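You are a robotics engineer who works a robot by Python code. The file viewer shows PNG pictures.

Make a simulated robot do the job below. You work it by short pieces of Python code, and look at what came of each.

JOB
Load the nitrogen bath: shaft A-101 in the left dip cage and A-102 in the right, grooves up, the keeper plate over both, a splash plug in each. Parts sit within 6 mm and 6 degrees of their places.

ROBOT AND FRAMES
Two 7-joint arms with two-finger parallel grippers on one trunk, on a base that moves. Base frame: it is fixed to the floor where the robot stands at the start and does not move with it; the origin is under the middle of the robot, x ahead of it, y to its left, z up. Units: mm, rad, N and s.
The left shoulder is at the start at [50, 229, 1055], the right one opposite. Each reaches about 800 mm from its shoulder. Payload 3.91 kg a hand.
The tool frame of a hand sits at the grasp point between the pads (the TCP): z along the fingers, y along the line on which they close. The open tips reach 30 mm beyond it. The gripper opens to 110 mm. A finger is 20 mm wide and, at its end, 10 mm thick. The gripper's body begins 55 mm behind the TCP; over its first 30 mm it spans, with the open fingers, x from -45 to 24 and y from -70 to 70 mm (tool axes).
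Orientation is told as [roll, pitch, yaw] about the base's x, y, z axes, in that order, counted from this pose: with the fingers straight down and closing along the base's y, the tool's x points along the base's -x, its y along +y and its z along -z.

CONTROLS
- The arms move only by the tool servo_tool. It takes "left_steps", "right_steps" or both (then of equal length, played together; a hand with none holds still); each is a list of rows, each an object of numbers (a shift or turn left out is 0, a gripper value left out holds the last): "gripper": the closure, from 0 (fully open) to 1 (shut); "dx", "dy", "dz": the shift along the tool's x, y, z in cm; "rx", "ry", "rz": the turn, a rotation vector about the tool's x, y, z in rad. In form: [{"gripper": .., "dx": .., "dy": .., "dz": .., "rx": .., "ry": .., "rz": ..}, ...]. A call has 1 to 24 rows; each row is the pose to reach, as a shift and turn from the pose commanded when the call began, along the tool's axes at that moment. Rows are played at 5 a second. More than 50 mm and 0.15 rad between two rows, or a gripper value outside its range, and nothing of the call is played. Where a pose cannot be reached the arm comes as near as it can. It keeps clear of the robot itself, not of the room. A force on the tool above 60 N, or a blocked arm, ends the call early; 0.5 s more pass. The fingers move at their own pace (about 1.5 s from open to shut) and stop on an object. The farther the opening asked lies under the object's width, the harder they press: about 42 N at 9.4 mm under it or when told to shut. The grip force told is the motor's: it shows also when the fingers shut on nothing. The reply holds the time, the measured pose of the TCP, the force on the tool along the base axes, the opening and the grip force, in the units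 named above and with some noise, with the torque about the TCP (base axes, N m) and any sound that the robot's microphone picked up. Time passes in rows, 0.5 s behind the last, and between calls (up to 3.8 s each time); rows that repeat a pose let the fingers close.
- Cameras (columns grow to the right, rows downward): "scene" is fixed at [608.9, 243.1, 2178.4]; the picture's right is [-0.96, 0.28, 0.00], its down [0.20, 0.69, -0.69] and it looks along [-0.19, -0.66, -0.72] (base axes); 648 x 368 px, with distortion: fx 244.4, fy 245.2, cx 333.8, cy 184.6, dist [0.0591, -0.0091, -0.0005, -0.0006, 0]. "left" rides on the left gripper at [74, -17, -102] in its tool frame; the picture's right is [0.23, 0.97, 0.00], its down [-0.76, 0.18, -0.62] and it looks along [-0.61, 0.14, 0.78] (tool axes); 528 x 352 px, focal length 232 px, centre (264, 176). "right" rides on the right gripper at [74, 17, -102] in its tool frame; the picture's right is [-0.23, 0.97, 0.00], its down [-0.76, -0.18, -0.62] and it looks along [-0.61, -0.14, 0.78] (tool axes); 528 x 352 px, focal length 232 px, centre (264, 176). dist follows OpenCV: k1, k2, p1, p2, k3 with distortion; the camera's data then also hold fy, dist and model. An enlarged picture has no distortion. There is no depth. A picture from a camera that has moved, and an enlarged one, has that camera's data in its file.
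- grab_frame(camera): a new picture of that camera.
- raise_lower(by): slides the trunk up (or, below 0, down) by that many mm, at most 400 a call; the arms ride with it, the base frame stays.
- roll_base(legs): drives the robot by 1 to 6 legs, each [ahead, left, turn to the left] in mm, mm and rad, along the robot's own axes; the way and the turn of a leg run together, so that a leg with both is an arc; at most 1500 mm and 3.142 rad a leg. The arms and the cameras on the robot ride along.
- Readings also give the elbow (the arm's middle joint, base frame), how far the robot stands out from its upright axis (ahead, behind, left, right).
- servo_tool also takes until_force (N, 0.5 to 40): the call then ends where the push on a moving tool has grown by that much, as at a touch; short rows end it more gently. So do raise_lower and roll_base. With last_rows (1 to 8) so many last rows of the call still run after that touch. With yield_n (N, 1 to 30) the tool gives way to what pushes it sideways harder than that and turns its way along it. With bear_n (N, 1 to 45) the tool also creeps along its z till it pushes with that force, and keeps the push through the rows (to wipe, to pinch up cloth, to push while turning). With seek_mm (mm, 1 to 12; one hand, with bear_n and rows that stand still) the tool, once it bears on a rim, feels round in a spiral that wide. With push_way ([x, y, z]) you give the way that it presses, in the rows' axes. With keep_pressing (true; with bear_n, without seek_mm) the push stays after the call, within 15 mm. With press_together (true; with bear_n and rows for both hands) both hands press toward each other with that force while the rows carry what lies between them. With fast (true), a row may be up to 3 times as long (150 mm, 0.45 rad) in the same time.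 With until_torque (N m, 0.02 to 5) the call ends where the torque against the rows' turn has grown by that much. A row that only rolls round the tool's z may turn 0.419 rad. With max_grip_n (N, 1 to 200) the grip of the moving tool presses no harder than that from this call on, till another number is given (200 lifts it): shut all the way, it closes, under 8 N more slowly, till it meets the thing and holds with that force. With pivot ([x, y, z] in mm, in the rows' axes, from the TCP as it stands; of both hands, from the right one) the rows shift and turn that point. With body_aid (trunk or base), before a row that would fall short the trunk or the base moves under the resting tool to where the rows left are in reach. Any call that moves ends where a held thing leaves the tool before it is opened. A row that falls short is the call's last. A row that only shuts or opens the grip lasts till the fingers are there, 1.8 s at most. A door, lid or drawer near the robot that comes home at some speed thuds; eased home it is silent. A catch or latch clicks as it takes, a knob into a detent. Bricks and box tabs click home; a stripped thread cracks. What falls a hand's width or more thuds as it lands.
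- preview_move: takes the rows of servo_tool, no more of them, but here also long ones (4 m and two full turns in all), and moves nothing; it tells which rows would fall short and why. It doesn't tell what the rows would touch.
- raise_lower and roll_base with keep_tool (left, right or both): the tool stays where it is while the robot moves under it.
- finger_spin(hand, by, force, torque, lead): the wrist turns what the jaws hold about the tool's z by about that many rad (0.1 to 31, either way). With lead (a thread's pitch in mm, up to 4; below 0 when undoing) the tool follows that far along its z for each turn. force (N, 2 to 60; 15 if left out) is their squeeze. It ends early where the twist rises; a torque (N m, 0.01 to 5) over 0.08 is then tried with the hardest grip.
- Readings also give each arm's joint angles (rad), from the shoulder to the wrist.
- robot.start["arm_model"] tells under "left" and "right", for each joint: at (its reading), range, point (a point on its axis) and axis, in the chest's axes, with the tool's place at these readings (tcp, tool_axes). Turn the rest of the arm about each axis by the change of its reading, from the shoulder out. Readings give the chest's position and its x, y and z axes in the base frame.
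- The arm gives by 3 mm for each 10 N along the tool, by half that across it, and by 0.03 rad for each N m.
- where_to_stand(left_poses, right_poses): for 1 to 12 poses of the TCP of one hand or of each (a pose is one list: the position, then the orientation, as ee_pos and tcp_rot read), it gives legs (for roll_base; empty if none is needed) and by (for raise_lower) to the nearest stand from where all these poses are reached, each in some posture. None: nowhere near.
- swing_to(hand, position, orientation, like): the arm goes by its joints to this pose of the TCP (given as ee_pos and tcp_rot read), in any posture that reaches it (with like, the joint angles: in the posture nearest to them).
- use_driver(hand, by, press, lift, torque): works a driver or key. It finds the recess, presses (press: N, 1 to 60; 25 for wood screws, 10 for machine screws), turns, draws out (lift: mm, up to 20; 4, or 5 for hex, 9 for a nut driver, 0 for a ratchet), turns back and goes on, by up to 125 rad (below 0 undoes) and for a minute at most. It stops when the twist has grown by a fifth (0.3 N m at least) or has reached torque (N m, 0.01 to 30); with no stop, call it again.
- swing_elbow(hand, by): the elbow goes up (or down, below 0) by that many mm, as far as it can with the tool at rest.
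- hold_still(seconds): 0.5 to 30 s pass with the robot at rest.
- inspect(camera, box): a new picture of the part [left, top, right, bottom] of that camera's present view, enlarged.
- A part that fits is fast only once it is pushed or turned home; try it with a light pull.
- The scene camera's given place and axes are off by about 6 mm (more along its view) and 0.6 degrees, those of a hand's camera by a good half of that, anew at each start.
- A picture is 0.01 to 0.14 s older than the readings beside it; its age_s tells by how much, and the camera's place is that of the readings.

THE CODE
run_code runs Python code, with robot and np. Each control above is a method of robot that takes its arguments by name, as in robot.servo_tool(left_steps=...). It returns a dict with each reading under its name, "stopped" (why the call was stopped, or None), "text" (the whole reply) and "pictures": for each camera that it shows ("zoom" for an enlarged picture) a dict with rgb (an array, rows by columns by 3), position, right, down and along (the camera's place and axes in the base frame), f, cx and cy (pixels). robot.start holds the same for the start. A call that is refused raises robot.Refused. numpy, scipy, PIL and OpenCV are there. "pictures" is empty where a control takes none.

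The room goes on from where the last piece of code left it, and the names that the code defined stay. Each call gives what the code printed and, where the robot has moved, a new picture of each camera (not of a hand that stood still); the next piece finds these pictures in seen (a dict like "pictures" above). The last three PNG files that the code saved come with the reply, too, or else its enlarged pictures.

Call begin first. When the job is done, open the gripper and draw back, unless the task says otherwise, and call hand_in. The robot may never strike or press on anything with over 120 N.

Request:
begin()

```text
The code runs in /workdir/runs/start0.
time_s: 0.0
left_ee_pos: [416.5, -19.4, 999.1]
left_tcp_rot: [0.001, 0.0, 0.001]
left_ft_force: [0.2, 0.2, 0.2]
left_ft_torque: [0.0, 0.02, -0.01]
left_grip_width: 110.2
left_grip_force: 0.0
left_joint angles: [1.599, 0.133, -1.169, 1.559, 1.595, -1.976, 1.438]
left_elbow: [359.5, 251.2, 1071.0]
right_ee_pos: [367.6, -443.8, 1000.3]
right_tcp_rot: [0.002, -0.001, 0.0]
right_ft_force: [0.0, -0.7, 0.5]
right_ft_torque: [0.02, 0.0, 0.01]
right_grip_width: 110.3
right_grip_force: 0.0
right_joint angles: [-0.084, 1.918, 0.251, 1.815, 1.946, -1.637, 0.316]
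right_elbow: [77.7, -518.8, 1161.6]
trunk travel left (down, up): [-275.0, 228.0]
robot x, y, heading: [1.1, -2.5, -0.001]
stands out: [461.0, 295.0, 314.0, 586.0]
chest position: [-1.2, 0.3, 1054.6]
chest axes: [[1.0, 0.0, 0.0], [0.0, 1.0, 0.0], [0.0, 0.0, 1.0]]
at 0 s; pictures: scene, right, left
```

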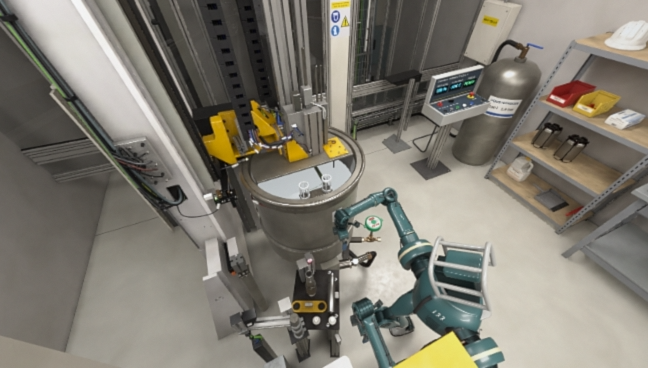

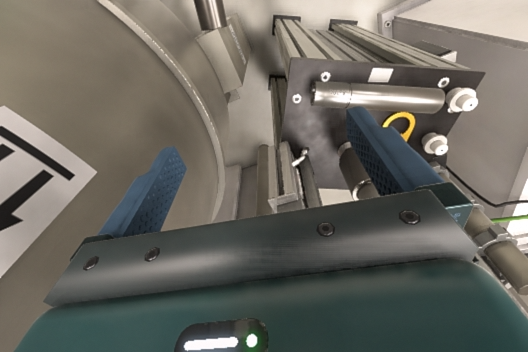

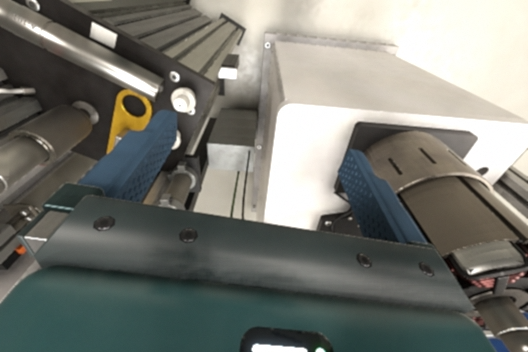

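```python
print(robot.start.keys())
for k,v in robot.start['pictures'].items():
    print(k,{a:b for a,b in v.items() if a!='rgb'})
print(robot.start['arm_model'])
r=robot.inspect(camera='scene',box=[270,240,378,348])
r=robot.inspect(camera='scene',box=[240,110,380,230])
```

```text
dict_keys(['stopped', 'text', 'time_s', 'left_ee_pos', 'left_tcp_rot', 'left_ft_force', 'left_ft_torque', 'left_grip_width', 'left_grip_force', 'left_joint angles', 'left_elbow', 'right_ee_pos', 'right_tcp_rot', 'right_ft_force', 'right_ft_torque', 'right_grip_width', 'right_grip_force', 'right_joint angles', 'right_elbow', 'trunk travel left (down, up)', 'robot x, y, heading', 'stands out', 'chest position', 'chest axes', 'pictures', 'arm_model'])
scene {'position': array([ 608.9,  243.1, 2178.4]), 'right': array([-0.9592,  0.2829,  0.    ]), 'down': array([ 0.205 ,  0.695 , -0.6892]), 'along': array([-0.1949, -0.661 , -0.7246]), 'f': 244.4, 'cx': 333.8, 'cy': 184.6, 'fy': 245.2, 'dist': array([ 0.0591, -0.0091, -0.0005, -0.0006,  0.    ]), 'model': 'radial', 'age_s': 0.018}
right {'position': array([ 294.5, -427.3, 1101.2]), 'right': array([2.275e-01, 9.738e-01, 5.000e-04]), 'down': array([ 0.7611, -0.1781,  0.6237]), 'along': array([ 0.6075, -0.1415, -0.7817]), 'f': 231.9, 'cx': 264.0, 'cy': 176.0, 'age_s': 0.045}
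left {'position': array([ 342.8,  -36. , 1101.9]), 'right': array([-2.286e-01,  9.736e-01,  6.000e-04]), 'down': array([0.7605, 0.1781, 0.6245]), 'along': array([ 0.6078,  0.1432, -0.7811]), 'f': 231.9, 'cx': 264.0, 'cy': 176.0, 'age_s': 0.023}
{'left': {'at': [1.59802, 0.13247, -1.1692, 1.55771, 1.59453, -1.97624, 1.43728], 'range': [[-1.15192, 2.96706], [-0.40143, 2.56563], [-2.56563, 2.56563], [0.03491, 2.51327], [-2.86234, 2.86234], [-2.00713, 2.00713], [-3.00197, 3.00197]], 'point': [[50.0, 164.6, 0.0], [50.0, 229.0, 0.0], [142.2, 241.3, 2.5], [359.4, 251.7, 16.2], [391.1, 167.2, 54.5], [416.3, -18.6, 135.0], [416.3, -18.6, 80.0]], 'axis': [[0.0, -1.0, 0.0], [-0.0272, 0.0, 0.9996], [-0.9909, -0.1321, -0.0269], [0.0766, -0.3875, -0.9187], [-0.1239, 0.9106, -0.3944], [-0.9909, -0.1348, 0.0001], [0.0001, -0.0001, 1.0]], 'slides': [False, False, False, False, False, False, False], 'tcp': [416.3, -18.6, -55.0], 'tool_axes': [[-1.0, -0.0017, 0.0001], [-0.0017, 1.0, 0.0001], [-0.0001, 0.0001, -1.0]]}, 'right': {'at': [-0.08378, 1.91759, 0.25168, 1.81549, 1.94552, -1.63642, 0.31643], 'range': [[-1.15192, 2.96706], [-0.40143, 2.56563], [-2.56563, 2.56563], [0.03491, 2.51327], [-2.86234, 2.86234], [-2.00713, 2.00713], [-3.00197, 3.00197]], 'point': [[50.0, -164.6, 0.0], [50.0, -229.0, 0.0], [52.6, -316.5, 31.5], [78.5, -518.8, 108.1], [174.9, -506.9, 121.7], [368.4, -443.7, 135.1], [368.4, -443.7, 80.1]], 'axis': [[0.0, -1.0, 0.0], [-0.9965, 0.0, 0.0837], [0.0285, -0.9405, 0.3387], [-0.1718, 0.3292, 0.9285], [0.9485, 0.3099, 0.0656], [0.3106, -0.9506, 0.0004], [0.0002, -0.0003, -1.0]], 'slides': [False, False, False, False, False, False, False], 'tcp': [368.4, -443.8, -54.9], 'tool_axes': [[-1.0, 0.0006, -0.0002], [0.0006, 1.0, -0.0003], [0.0002, -0.0003, -1.0]]}}
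at 0 s; pictures: 002_zoom.png, 003_zoom.png
```

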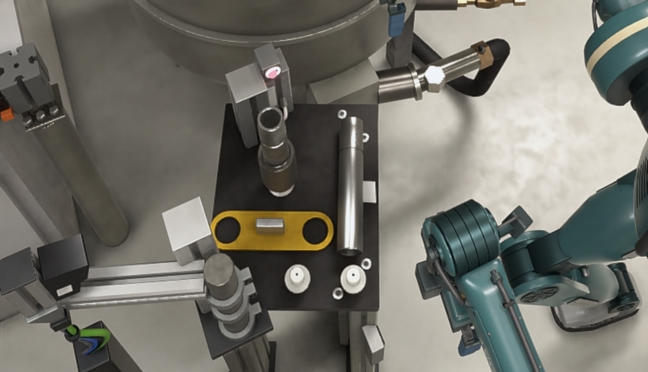

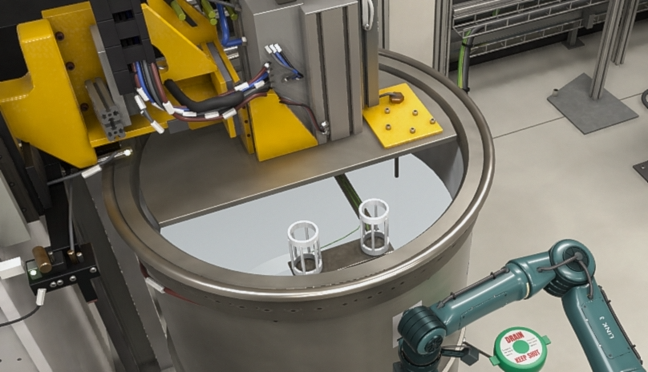

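```python
r=robot.inspect(camera='scene',box=[280,255,350,335])
r=robot.inspect(camera='scene',box=[285,160,345,210])
r=robot.inspect(camera='right',box=[280,40,500,200])
```

```text
at 0 s; pictures: 004_zoom.png, 005_zoom.png, 006_zoom.png
```

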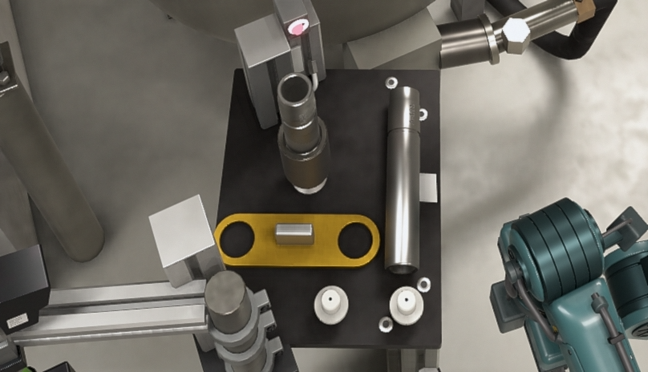

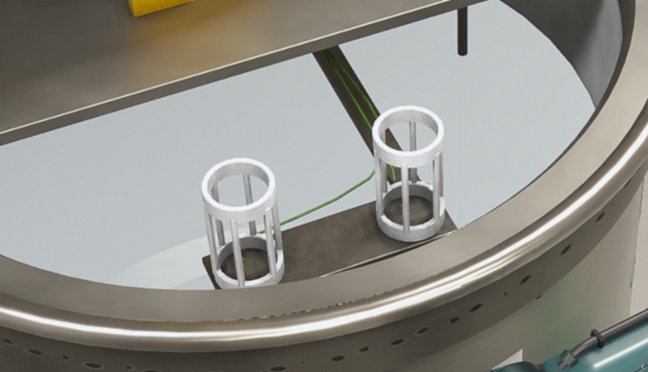

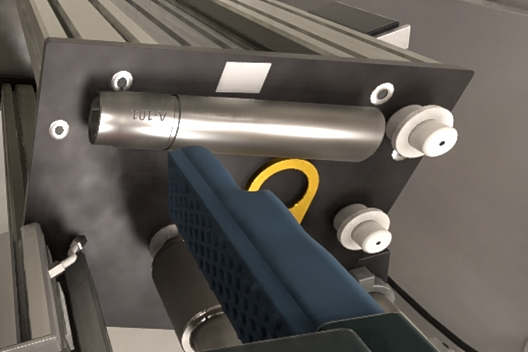

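```python
import cv2
from scipy.spatial.transform import Rotation as Rot
from PIL import Image
np.set_printoptions(precision=2,suppress=True,linewidth=160)
def ray(p,u,v):
    if 'dist' in p and p.get('dist') is not None and np.any(np.array(p['dist'])!=0):
        K=np.array([[p['f'],0,p['cx']],[0,p.get('fy',p['f']),p['cy']],[0,0,1]])
        x,y=cv2.undistortPoints(np.array([[[u,v]]],float),K,np.array(p['dist'],float))[0,0]
    else:
        x=(u-p['cx'])/p['f']; y=(v-p['cy'])/p.get('fy',p['f'])
    d=np.array(p['along'])+x*np.array(p['right'])+y*np.array(p['down'])
    return np.array(p['position'],float),d/np.linalg.norm(d)
def proj(p,X):
    X=np.array(X,float)-p['position']
    c=np.stack([X@p['right'],X@p['down'],X@p['along']],-1)
    if 'dist' in p and p.get('dist') is not None and np.any(np.array(p['dist'])!=0):
        K=np.array([[p['f'],0,p['cx']],[0,p.get('fy',p['f']),p['cy']],[0,0,1]])
        o=cv2.projectPoints(c.reshape(-1,3),np.zeros(3),np.zeros(3),K,np.array(p['dist'],float))[0].reshape(-1,2)
        return o[0] if X.ndim==1 else o
    return np.stack([p['cx']+p['f']*c[...,0]/c[...,2],p['cy']+p.get('fy',p['f'])*c[...,1]/c[...,2]],-1)
def tri(*obs):
    A=np.zeros((3,3));b=np.zeros(3);rs=[]
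    for p,u,v in obs:
        o,d=ray(p,u,v);M=np.eye(3)-np.outer(d,d);A+=M;b+=M@o;rs.append((o,M))
    X=np.linalg.solve(A,b)
    return X,[round(float(np.linalg.norm(M@(X-o))),1) for o,M in rs]
def onz(p,u,v,z):
    o,d=ray(p,u,v);return o+d*(z-o[2])/d[2]
def meta(p): return {a:b for a,b in p.items() if a!='rgb'}
Z6=r['pictures']['zoom'];print(meta(Z6))
Z4=robot.inspect(camera='scene',box=[280,255,350,335])['pictures']['zoom'];print(meta(Z4))
Z5=robot.inspect(camera='scene',box=[285,160,345,210])['pictures']['zoom']
ZL=robot.inspect(camera='left',box=[0,0,264,176])['pictures']['zoom']
print('plug1',tri((Z6,442,143),(Z4,406,299)))
print('plug2',tri((Z6,378,243),(Z4,330,298)))
print('screw',tri((Z6,382,93),(Z4,424,285)))
print('screw',tri((Z6,59,129),(Z4,391,83)))
print('screw',tri((Z6,122,80),(Z4,423,115)))
for z in (800,900,1000):
    print(z,onz(Z5,238,182,z),onz(Z5,408,129,z))
```

```text
{'position': array([ 294.5, -427.3, 1101.2]), 'right': array([0.23, 0.97, 0.  ]), 'down': array([ 0.76, -0.18,  0.62]), 'along': array([ 0.61, -0.14, -0.78]), 'f': 510.3, 'cx': -13.2, 'cy': 299.2, 'age_s': 0.045}
{'position': array([ 608.9,  243.1, 2178.4]), 'right': array([-0.96,  0.28,  0.  ]), 'down': array([ 0.2 ,  0.69, -0.69]), 'along': array([-0.19, -0.66, -0.72]), 'f': 1174.7, 'cx': 413.5, 'cy': -334.8, 'age_s': 0.018}
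plug1 (array([ 507.8 , -135.61,  739.44]), [1.8, 1.8])
plug2 (array([ 589.14, -160.88,  740.13]), [2.1, 2.1])
screw (array([ 480.6 , -156.14,  693.37]), [2.1, 2.1])
screw (array([ 451.98, -402.19,  691.3 ]), [3.0, 3.0])
screw (array([ 424.77, -349.87,  691.19]), [3.5, 3.5])
800 [  463.46 -1081.97   800.  ] [  272.99 -1107.53   800.  ]
900 [ 474.01 -985.84  900.  ] [  297.36 -1009.54   900.  ]
1000 [ 484.56 -889.71 1000.  ] [ 321.73 -911.56 1000.  ]
at 0 s; pictures: 007_zoom.png, 008_zoom.png, 009_zoom.png
```

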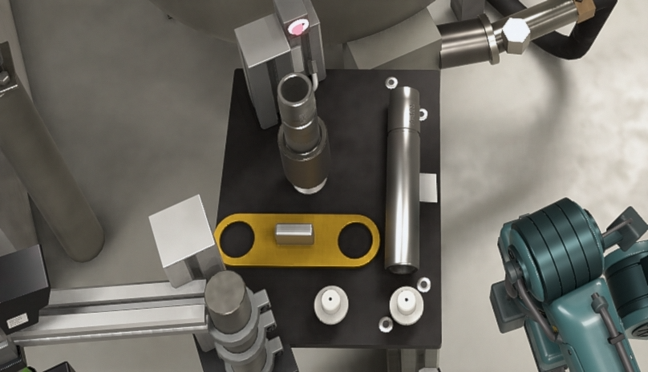

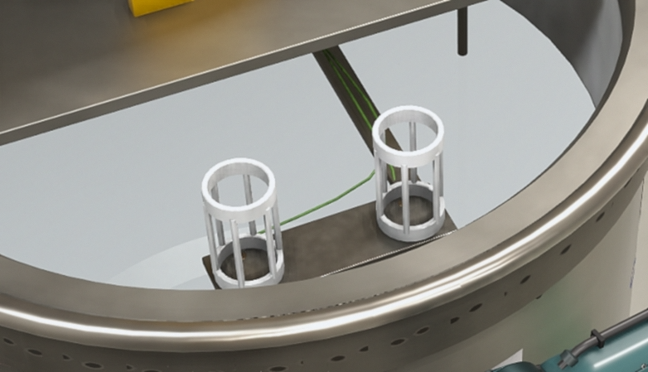

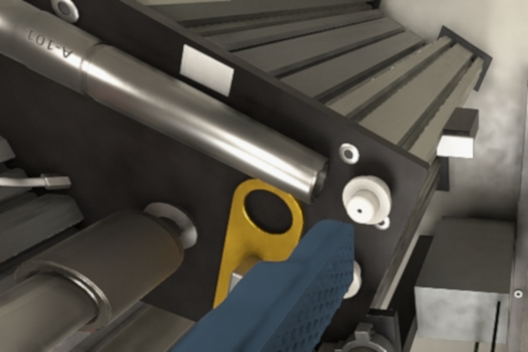

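```python
for n,(u,v) in dict(h1=(237,239),h2=(356,239),knob=(294,235),corner1=(235,69),corner2=(440,70),corner3=(441,346),sh_a=(404,92),sh_b=(402,268),base=(310,184)).items():
    print(n,onz(Z4,u,v,695))
print('A101 end (right cam)',onz(Z6,95,120,710),onz(Z6,383,135,710))
print('A101 end (scene)',onz(Z4,404,92,710),onz(Z4,402,268,710))
print('A101 end (left)',onz(ZL,318,178,710))
print(tri((Z4,402,268),(ZL,318,178)))
print('plug1',tri((Z6,442,143),(Z4,406,299),(ZL,360,211)))
print('hole',tri((Z4,356,239),(ZL,268,211)))
for z in (800,850,900,950,1000): print(z,onz(Z4,295,89,z))
S=robot.start['pictures']['scene']
Image.fromarray(S['rgb']).resize((1944,1104),Image.LANCZOS).save('s.png')
```

```text
h1 [ 677.89 -265.73  695.  ]
h2 [ 542.07 -225.67  695.  ]
knob [ 611.86 -250.94  695.  ]
corner1 [ 641.8  -474.42  695.  ]
corner2 [ 383.95 -396.95  695.  ]
corner3 [478.85 -88.93 695.  ]
sh_a [ 437.49 -381.87  695.  ]
sh_b [ 498.41 -179.43  695.  ]
base [ 580.28 -303.25  695.  ]
A101 end (right cam) [ 446.37 -377.45  710.  ] [ 509.31 -159.65  710.  ]
A101 end (scene) [ 439.23 -375.55  710.  ] [ 499.53 -175.15  710.  ]
A101 end (left) [ 507.2  -176.59  710.  ]
(array([ 500.67, -170.86,  725.58]), [0.1, 0.1])
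plug1 (array([ 509.63, -134.75,  740.77]), [2.1, 3.3, 3.8])
hole (array([ 543.23, -218.2 ,  716.11]), [0.8, 0.8])
800 [ 574.65 -378.37  800.  ]
850 [ 575.9  -355.83  850.  ]
900 [ 577.14 -333.28  900.  ]
950 [ 578.38 -310.74  950.  ]
1000 [ 579.62 -288.2  1000.  ]
at 0 s; pictures: s.png
```

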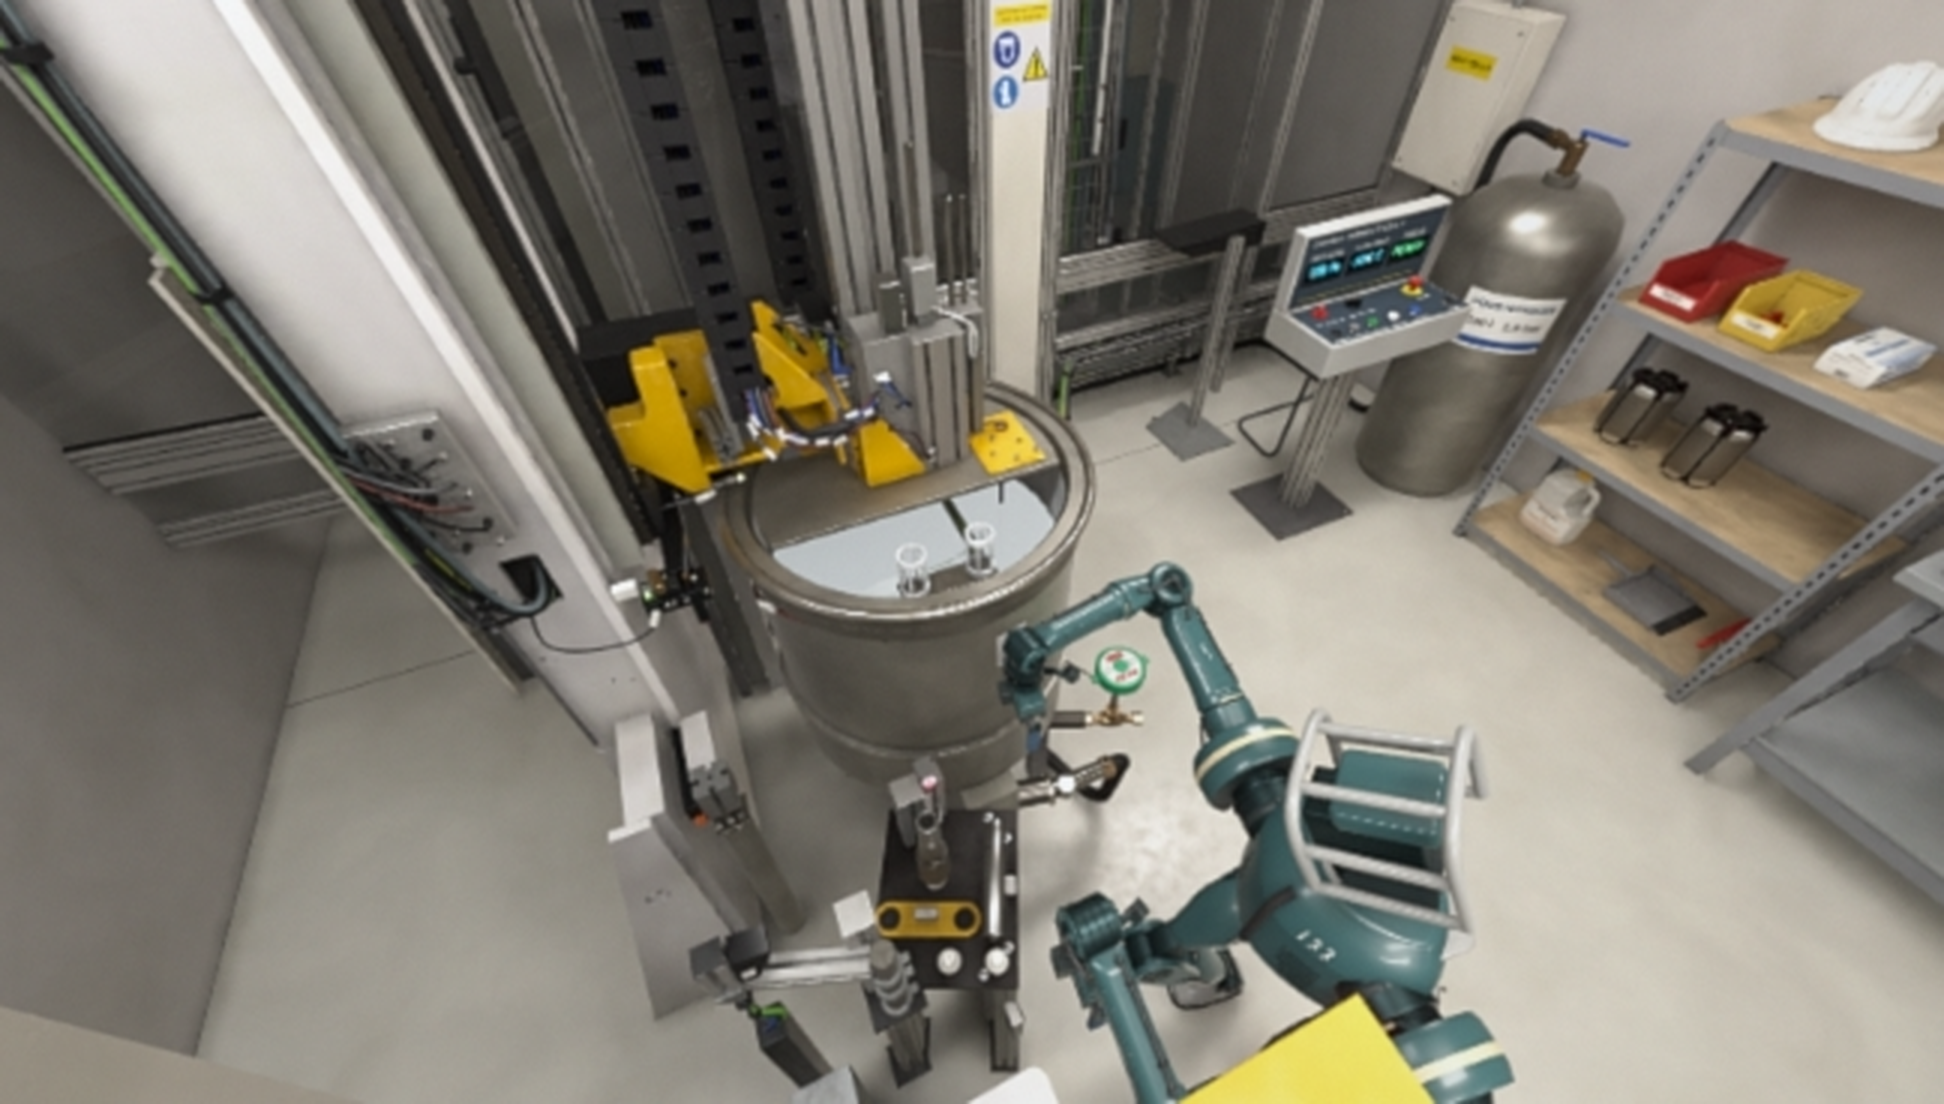

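```python
R0=np.diag([-1.,1.,-1.])
def rpy2R(rpy): return Rot.from_euler('xyz',rpy).as_matrix()@R0
def R2rpy(R): return Rot.from_matrix(R@R0).as_euler('xyz')
last=dict(robot.start)
def upd(r):
    global last
    last.update({k:v for k,v in r.items() if k!='pictures'});return r
def pose(h): return np.array(last[h+'_ee_pos'],float),rpy2R(last[h+'_tcp_rot'])
def rows_to(h,wps,step=40,astep=0.12,grip=None,hold=0):
    p0,Ra=pose(h);rows=[];p,R=p0,Ra
    for (q,Q) in wps:
        q=p if q is None else np.array(q,float);Q=R if Q is None else Q
        rv=Rot.from_matrix(R.T@Q).as_rotvec()
        n=max(1,int(np.ceil(max(np.linalg.norm(q-p)/step,np.linalg.norm(rv)/astep))))
        for i in range(1,n+1):
            pi=p+(q-p)*i/n;Ri=R@Rot.from_rotvec(rv*i/n).as_matrix()
            d=Ra.T@(pi-p0)/10;w=Rot.from_matrix(Ra.T@Ri).as_rotvec()
            row=dict(dx=d[0],dy=d[1],dz=d[2],rx=w[0],ry=w[1],rz=w[2])
            row={k:float(v) for k,v in row.items()}
            if grip is not None: row['gripper']=grip
            rows.append(row)
        p,R=q,Q
    rows+= [dict(rows[-1]) for _ in range(hold)]
    return rows
def brief(h,r=None):
    r=r or last
    print(h,'t',r['time_s'],'pos',r[h+'_ee_pos'],'rot',r[h+'_tcp_rot'],'F',r[h+'_ft_force'],'T',r[h+'_ft_torque'],'w',r[h+'_grip_width'],r[h+'_grip_force'],'elb',r[h+'_elbow'],'stop',r['stopped'])
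    extra=[l for l in r['text'].split('\n') if not any(l.startswith(s) for s in ('time_s','left_','right_','trunk travel','robot x','stands out','chest','at '))]
    if extra: print('   ',extra)
def move(h,q=None,Q=None,step=40,astep=0.12,grip=None,hold=0,quiet=False,**kw):
    rows=rows_to(h,[(q,Q)],step,astep,grip,0)
    while len(rows)+hold>24:
        r=upd(robot.servo_tool(**{h+'_steps':rows[:20]},**kw))
        if r['stopped']: brief(h);return r
        rows=rows_to(h,[(q,Q)],step,astep,grip,0)
    rows+=[dict(rows[-1]) for _ in range(hold)]
    r=upd(robot.servo_tool(**{h+'_steps':rows},**kw))
    if not quiet or r['stopped']: brief(h)
    return r
def prev(h,wps,step=100,astep=0.3):
    rows=rows_to(h,wps,step,astep)
    r=robot.preview_move(**{h+'_steps':rows});print(len(rows),r['text']);return r
def shot(c): return robot.grab_frame(camera=c)['pictures'][c]
def zoom(c,box): return robot.inspect(camera=c,box=[int(b) for b in box])['pictures']['zoom']
def save(p,name,s=2):
    im=Image.fromarray(p['rgb'] if isinstance(p,dict) else p);im.resize((int(im.width*s),int(im.height*s)),Image.LANCZOS).save(name)
r=upd(robot.raise_lower(by=100));brief('left');brief('right')
prev('left',[([440,-170,1100],rpy2R([0,0,-0.3]))])
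```

```text
left t 1.8 pos [416.7, -18.2, 1099.9] rot [0.001, 0.0, 0.001] F [0.7, 0.0, 0.2] T [0.03, 0.0, -0.01] w 110.2 0.0 elb [357.5, 252.2, 1171.5] stop None
right t 1.8 pos [368.1, -444.4, 1100.4] rot [0.002, -0.001, 0.0] F [-0.8, 0.2, -0.9] T [-0.01, -0.01, 0.02] w 110.3 0.0 elb [78.3, -517.4, 1263.2] stop None
2 every row is in reach
at 2 s; pictures: scene, right, left
```

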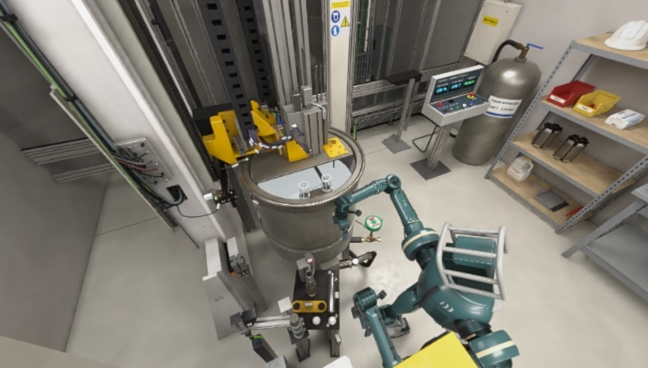

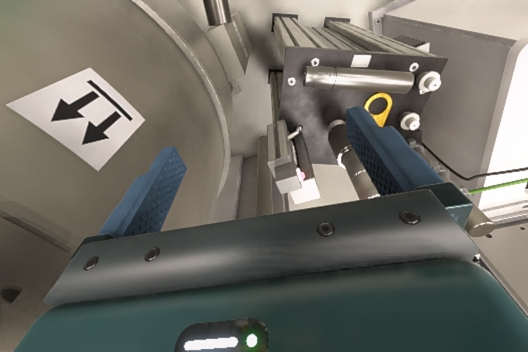

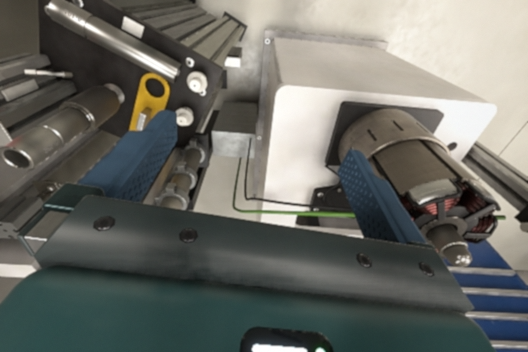

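```python
L1=seen['left'];R1=seen['right']
r=move('right',[410,-290,1060],rpy2R([0,-0.35,0.0]),hold=2)
R2=shot('right')
Za=zoom('right',[180,20,420,200])
```

```text
right t 3.3 pos [409.6, -288.7, 1061.7] rot [0.001, -0.344, 0.001] F [0.2, -0.4, -0.4] T [0.01, -0.03, -0.02] w 110.3 0.0 elb [127.2, -484.1, 1318.4] stop None
    ["right joints allow a turn about the tool's z of: [2.269, -3.84]"]
at 3 s; pictures: scene, right, 015_zoom.png
```

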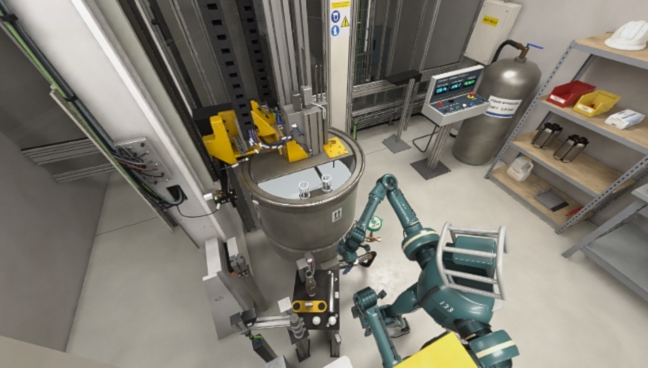

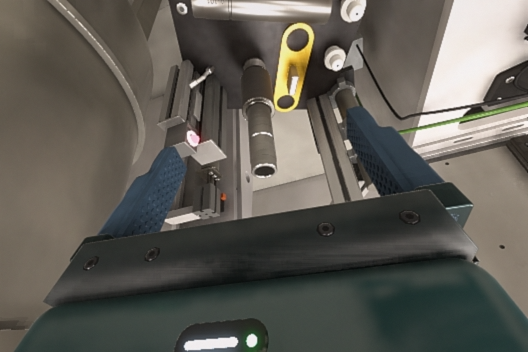

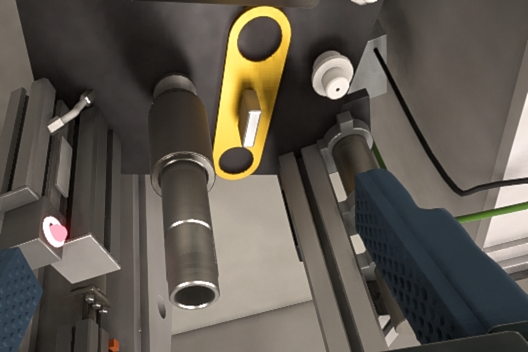

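```python
Zb=zoom('right',[205,100,325,180])
Zc=zoom('right',[230,10,380,120])
Zd=zoom('left',[0,60,150,180])
print('top',tri((Za,193,294),(Z4,295,89)))
```

```text
top (array([ 578.68, -315.04,  948.1 ]), [3.2, 3.2])
at 3 s; pictures: 017_zoom.png, 018_zoom.png, 019_zoom.png
```

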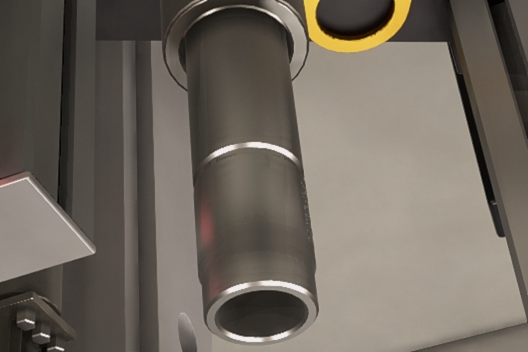

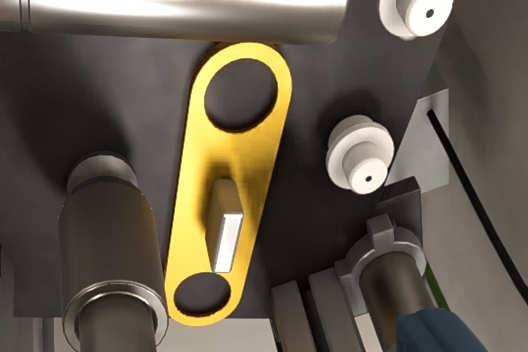

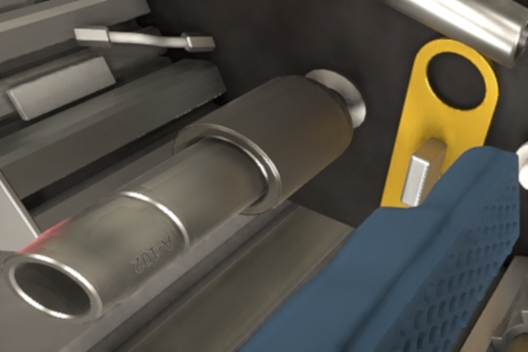

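```python
for q,e in [([430,-270,1150],[0,-1.5,0.9]),([430,-250,1180],[0,-1.6,1.2]),([450,-290,1150],[0,-1.4,0.6])]:
    prev('right',[(q,rpy2R(e))])
Ze=zoom('scene',[380,280,520,368])
```

```text
5 every row is in reach
6 every row is in reach
4 every row is in reach
at 3 s; pictures: scene, 023_zoom.png
```

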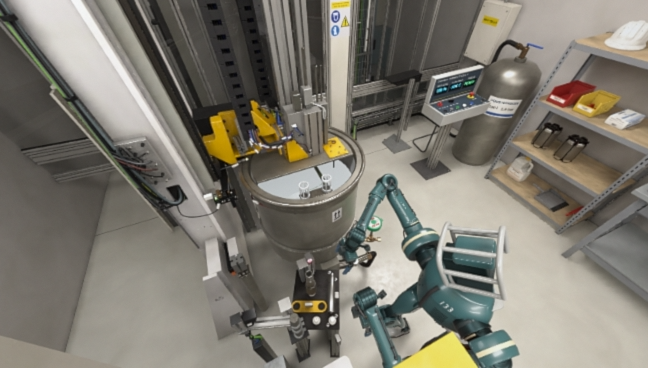

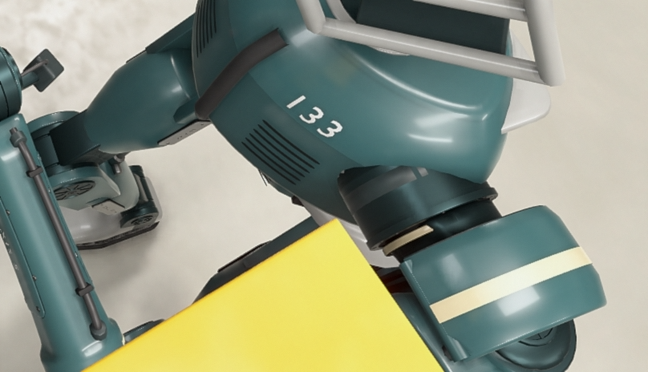

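```python
for (u,v) in [(290,206),(320,204),(350,188),(364,160),(242,175),(260,198),(335,130)]:
    print((u,v),onz(S,u,v,1170))
r=move('right',[450,-270,1170],rpy2R([0,-1.5,0.9]),hold=2)
```

```text
(290, 206) [ 601.72 -593.63 1170.  ]
(320, 204) [ 447.68 -561.96 1170.  ]
(350, 188) [ 257.78 -625.83 1170.  ]
(364, 160) [  95.43 -827.05 1170.  ]
(242, 175) [ 831.85 -903.1  1170.  ]
(260, 198) [ 746.77 -693.91 1170.  ]
(335, 130) [  176.48 -1192.64  1170.  ]
right t 6.2 pos [448.4, -269.1, 1166.6] rot [-0.108, -1.499, 1.009] F [0.0, -0.8, -0.2] T [0.02, -0.02, 0.02] w 110.3 0.1 elb [87.5, -513.0, 1030.0] stop None
    ["right joints allow a turn about the tool's z of: [4.189, -2.443]"]
at 6 s; pictures: scene, right
```

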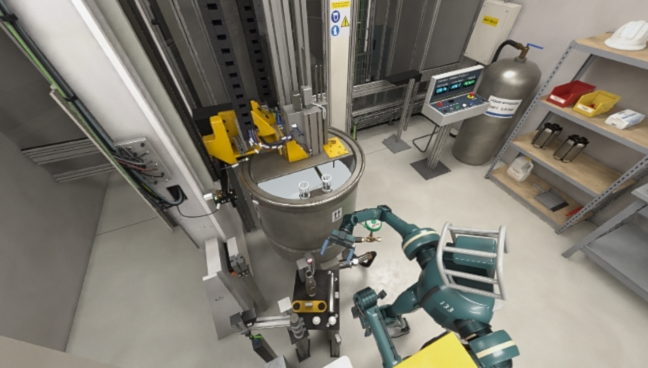

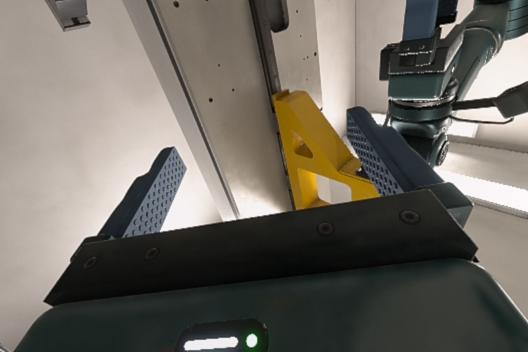

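```python
U1=shot('right');print(meta(U1))
r=move('right',[470,-300,1300],rpy2R([0,-1.75,1.1]),hold=2)
U2=shot('right');print(meta(U2))
save(U1,'u1.png');save(U2,'u2.png')
```

```text
{'position': array([ 370. , -342.8, 1099.9]), 'right': array([-0.76,  0.62,  0.22]), 'down': array([-0.22, -0.55,  0.8 ]), 'along': array([0.62, 0.56, 0.55]), 'f': 231.9, 'cx': 264.0, 'cy': 176.0, 'age_s': 0.052}
right t 7.4 pos [470.9, -302.3, 1299.1] rot [3.127, -1.392, -2.029] F [-0.7, -0.3, 0.1] T [0.0, 0.01, -0.03] w 110.3 0.0 elb [178.4, -488.8, 1046.1] stop None
    ["right joints allow a turn about the tool's z of: [4.014, -2.443]"]
{'position': array([ 415.3, -371.2, 1207.3]), 'right': array([-0.89,  0.41,  0.23]), 'down': array([-0.18, -0.75,  0.64]), 'along': array([0.43, 0.53, 0.74]), 'f': 231.9, 'cx': 264.0, 'cy': 176.0, 'age_s': 0.038}
at 7 s; pictures: scene, right, u1.png, u2.png
```

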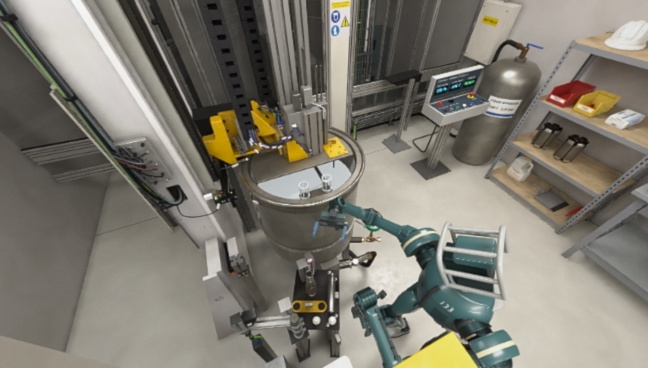

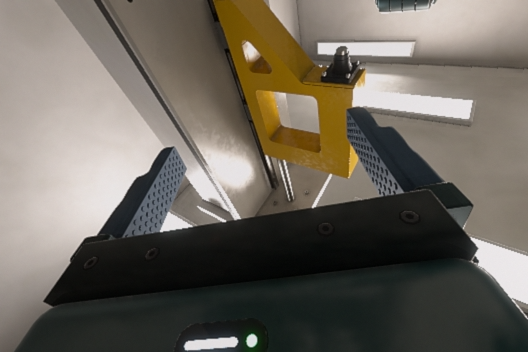

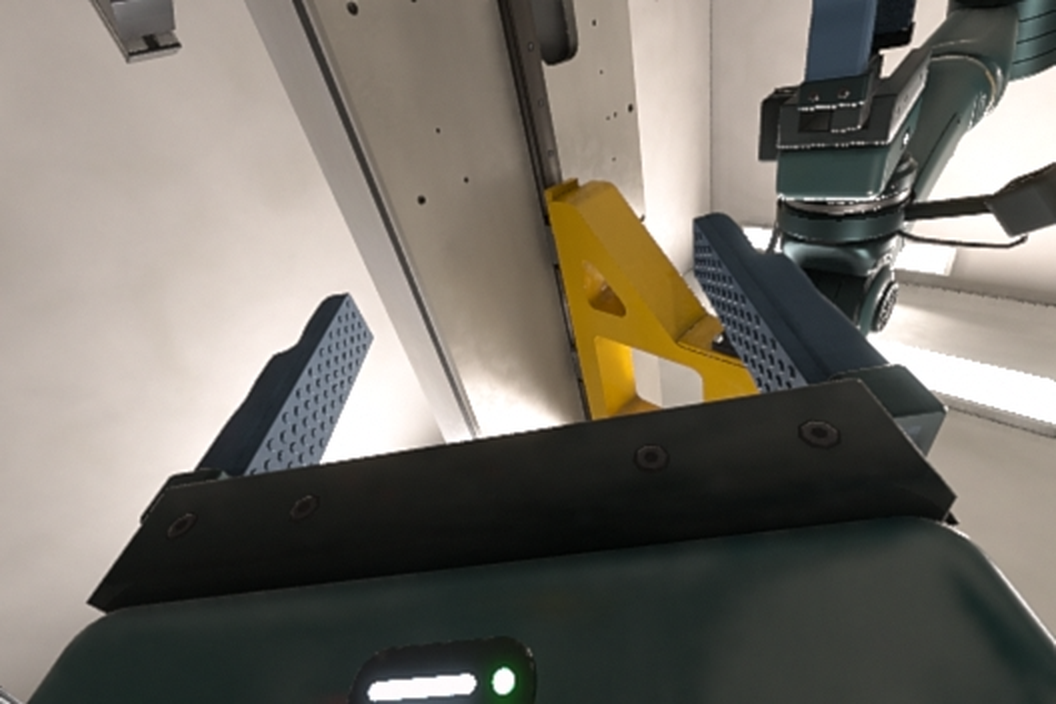

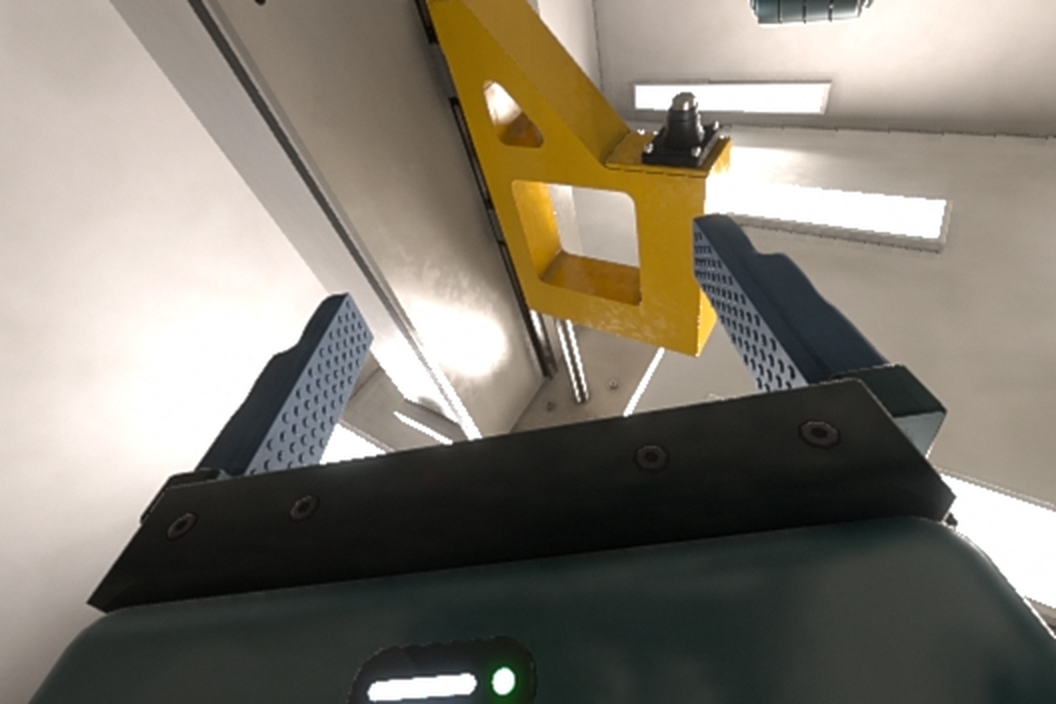

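```python
print('knee',tri((U1,677/2,343/2),(U2,605/2,165/2)))
print('win',tri((U1,596/2,337/2),(U2,514/2,182/2)))
X,_=tri((U2,697/2,355/2),(S,453,333));print('top corner',X,_)
for z in (1450,1500,1550,1600): print(z,onz(U2,684/2,95/2,z),onz(U2,708/2,178/2,z))
for y in (200,250,300):
    o,d=ray(U1,560/2,185/2);print(o+d*(y-o[1])/d[1])
print(last['right_joint angles'],last['trunk travel left (down, up)'],last['chest position'])
```

```text
knee (array([ 658.15,  243.19, 1561.24]), [0.1, 0.1])
win (array([ 839.34,  269.52, 1609.63]), [0.1, 0.1])
top corner [ 503.12  220.69 1939.94] [5.8, 5.8]
1450 [ 537.45  200.36 1450.  ] [ 478.54   29.87 1450.  ]
1500 [ 562.62  318.11 1500.  ] [ 491.57  112.5  1500.  ]
1550 [ 587.78  435.86 1550.  ] [ 504.6   195.13 1550.  ]
1600 [ 612.95  553.61 1600.  ] [ 517.63  277.75 1600.  ]
[ 804.51  200.   1286.82]
[ 844.53  250.   1304.04]
[ 884.56  300.   1321.25]
[0.759, 1.0, 0.007, 1.726, 2.306, -1.005, -0.672] [-375.0, 128.0] [-0.8, 0.1, 1155.0]
at 7 s; pictures: none, as the robot has not moved
```

```python
r=upd(robot.raise_lower(by=100))
prev('right',[([420,-350,1380],rpy2R([0,-0.4,0])),([390,-560,1360],rpy2R([0,-0.25,-1.3]))])
```

```text
11 every row is in reach
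at 9 s; pictures: scene, right, left
```

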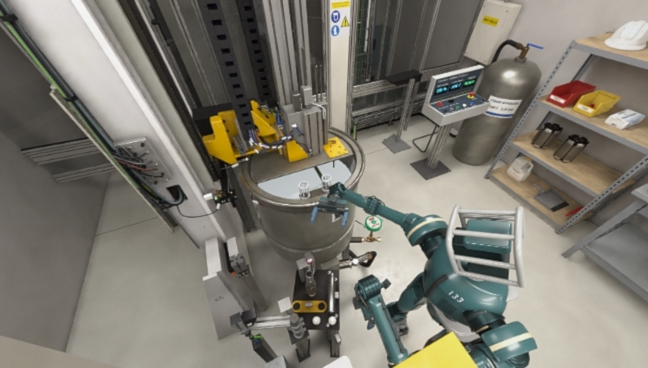

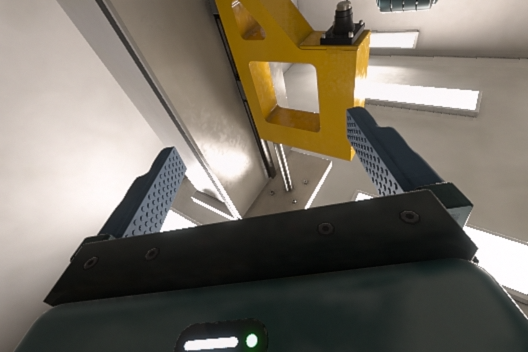

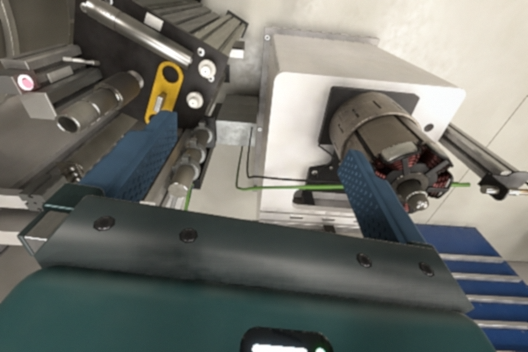

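```python
r=move('right',[420,-350,1380],rpy2R([0,-0.4,0]))
r=move('right',[390,-540,1360],rpy2R([0,-0.25,-1.3]),hold=2)
B1=shot('right');save(B1,'b1.png')
```

```text
right t 12.8 pos [419.1, -350.0, 1381.2] rot [-0.001, -0.399, 0.001] F [0.3, 0.0, -0.9] T [-0.01, -0.02, 0.01] w 110.3 0.0 elb [184.6, -495.9, 1343.0] stop None
    ["right joints allow a turn about the tool's z of: [2.269, -3.491]"]
right t 15.5 pos [390.5, -541.7, 1359.5] rot [0.0, -0.25, -1.301] F [0.7, -0.2, -0.3] T [0.02, 0.04, 0.01] w 110.3 0.1 elb [119.4, -499.7, 1393.6] stop None
    ["right joints allow a turn about the tool's z of: [1.745, -4.189]"]
at 16 s; pictures: scene, right, b1.png
```

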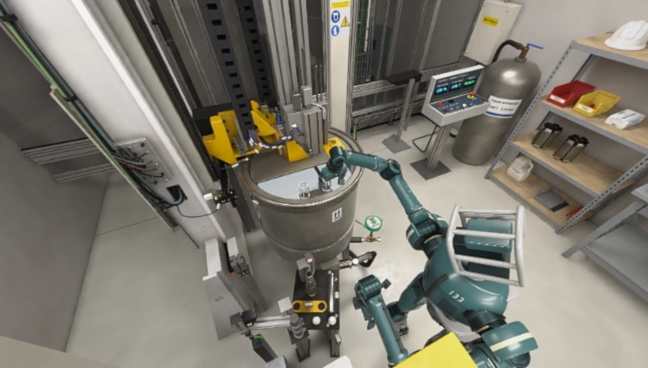

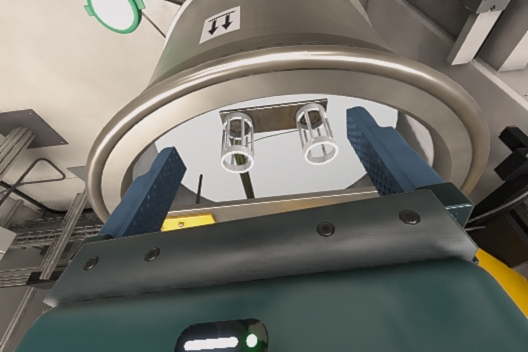

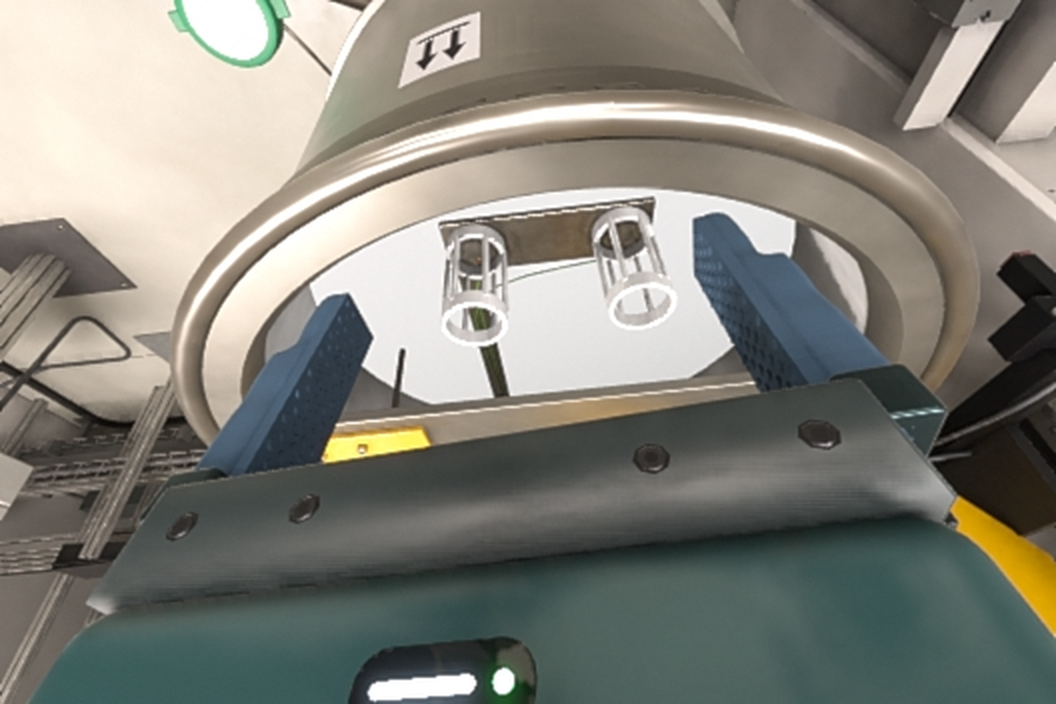

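```python
B1z=zoom('right',[205,85,355,185])
print('L top',tri((B1,321,152.5),(Z5,238,182)))
print('R top',tri((B1,237.5,160.5),(Z5,408,129)))
print('R floor',tri((B1,239,127),(Z5,409,211)))
print('L floor',tri((B1,311,119),(Z5,248,266)))
```

```text
L top (array([ 503.66, -715.46, 1182.24]), [0.7, 0.7])
R top (array([ 366.38, -731.54, 1184.15]), [0.3, 0.3])
R floor (array([ 366.84, -740.33, 1085.8 ]), [3.4, 3.4])
L floor (array([ 504.81, -719.42, 1086.4 ]), [3.9, 3.9])
at 16 s; pictures: 038_zoom.png
```

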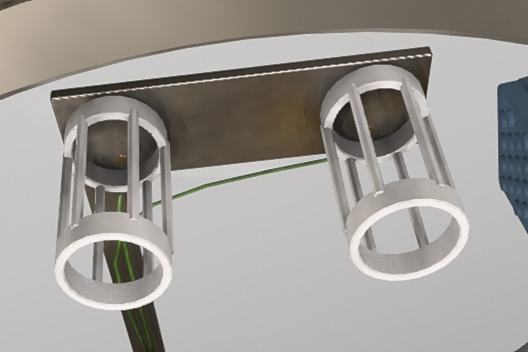

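```python
CV=[B1z]
def zoom_at(c,X,half,p=None):
    p=p or shot(c);u,v=proj(p,X);w=half;h=half*2/3
    u=min(max(u,w),528-w);v=min(max(v,h),352-h)
    return zoom(c,[u-w,v-h,u+w,v+h])
cm=np.array([435,-724,1160.])
r=move('right',[470,-560,1370],rpy2R([0,-0.75,-1.5]),hold=3)
B2=shot('right');save(B2,'b2.png')
r=move('right',[400,-660,1300],rpy2R([0,-0.3,-1.45]),hold=3)
B3=shot('right');B3z=zoom_at('right',cm+[0,0,20],110,B3);CV.append(B3z);save(B3z,'b3z.png')
```

```text
right t 17.3 pos [469.6, -559.0, 1370.7] rot [0.011, -0.75, -1.508] F [0.2, -0.8, -0.2] T [-0.02, -0.02, -0.01] w 110.3 0.1 elb [178.1, -464.0, 1413.2] stop None
    ["right joints allow a turn about the tool's z of: [1.571, -4.363]"]
right t 18.8 pos [400.0, -661.0, 1298.6] rot [-0.002, -0.297, -1.452] F [0.2, 0.1, 0.1] T [0.0, -0.04, -0.02] w 110.3 0.1 elb [135.4, -510.0, 1360.1] stop None
    ["right joints allow a turn about the tool's z of: [1.92, -4.014]"]
at 19 s; pictures: scene, right, b2.png, b3z.png
```

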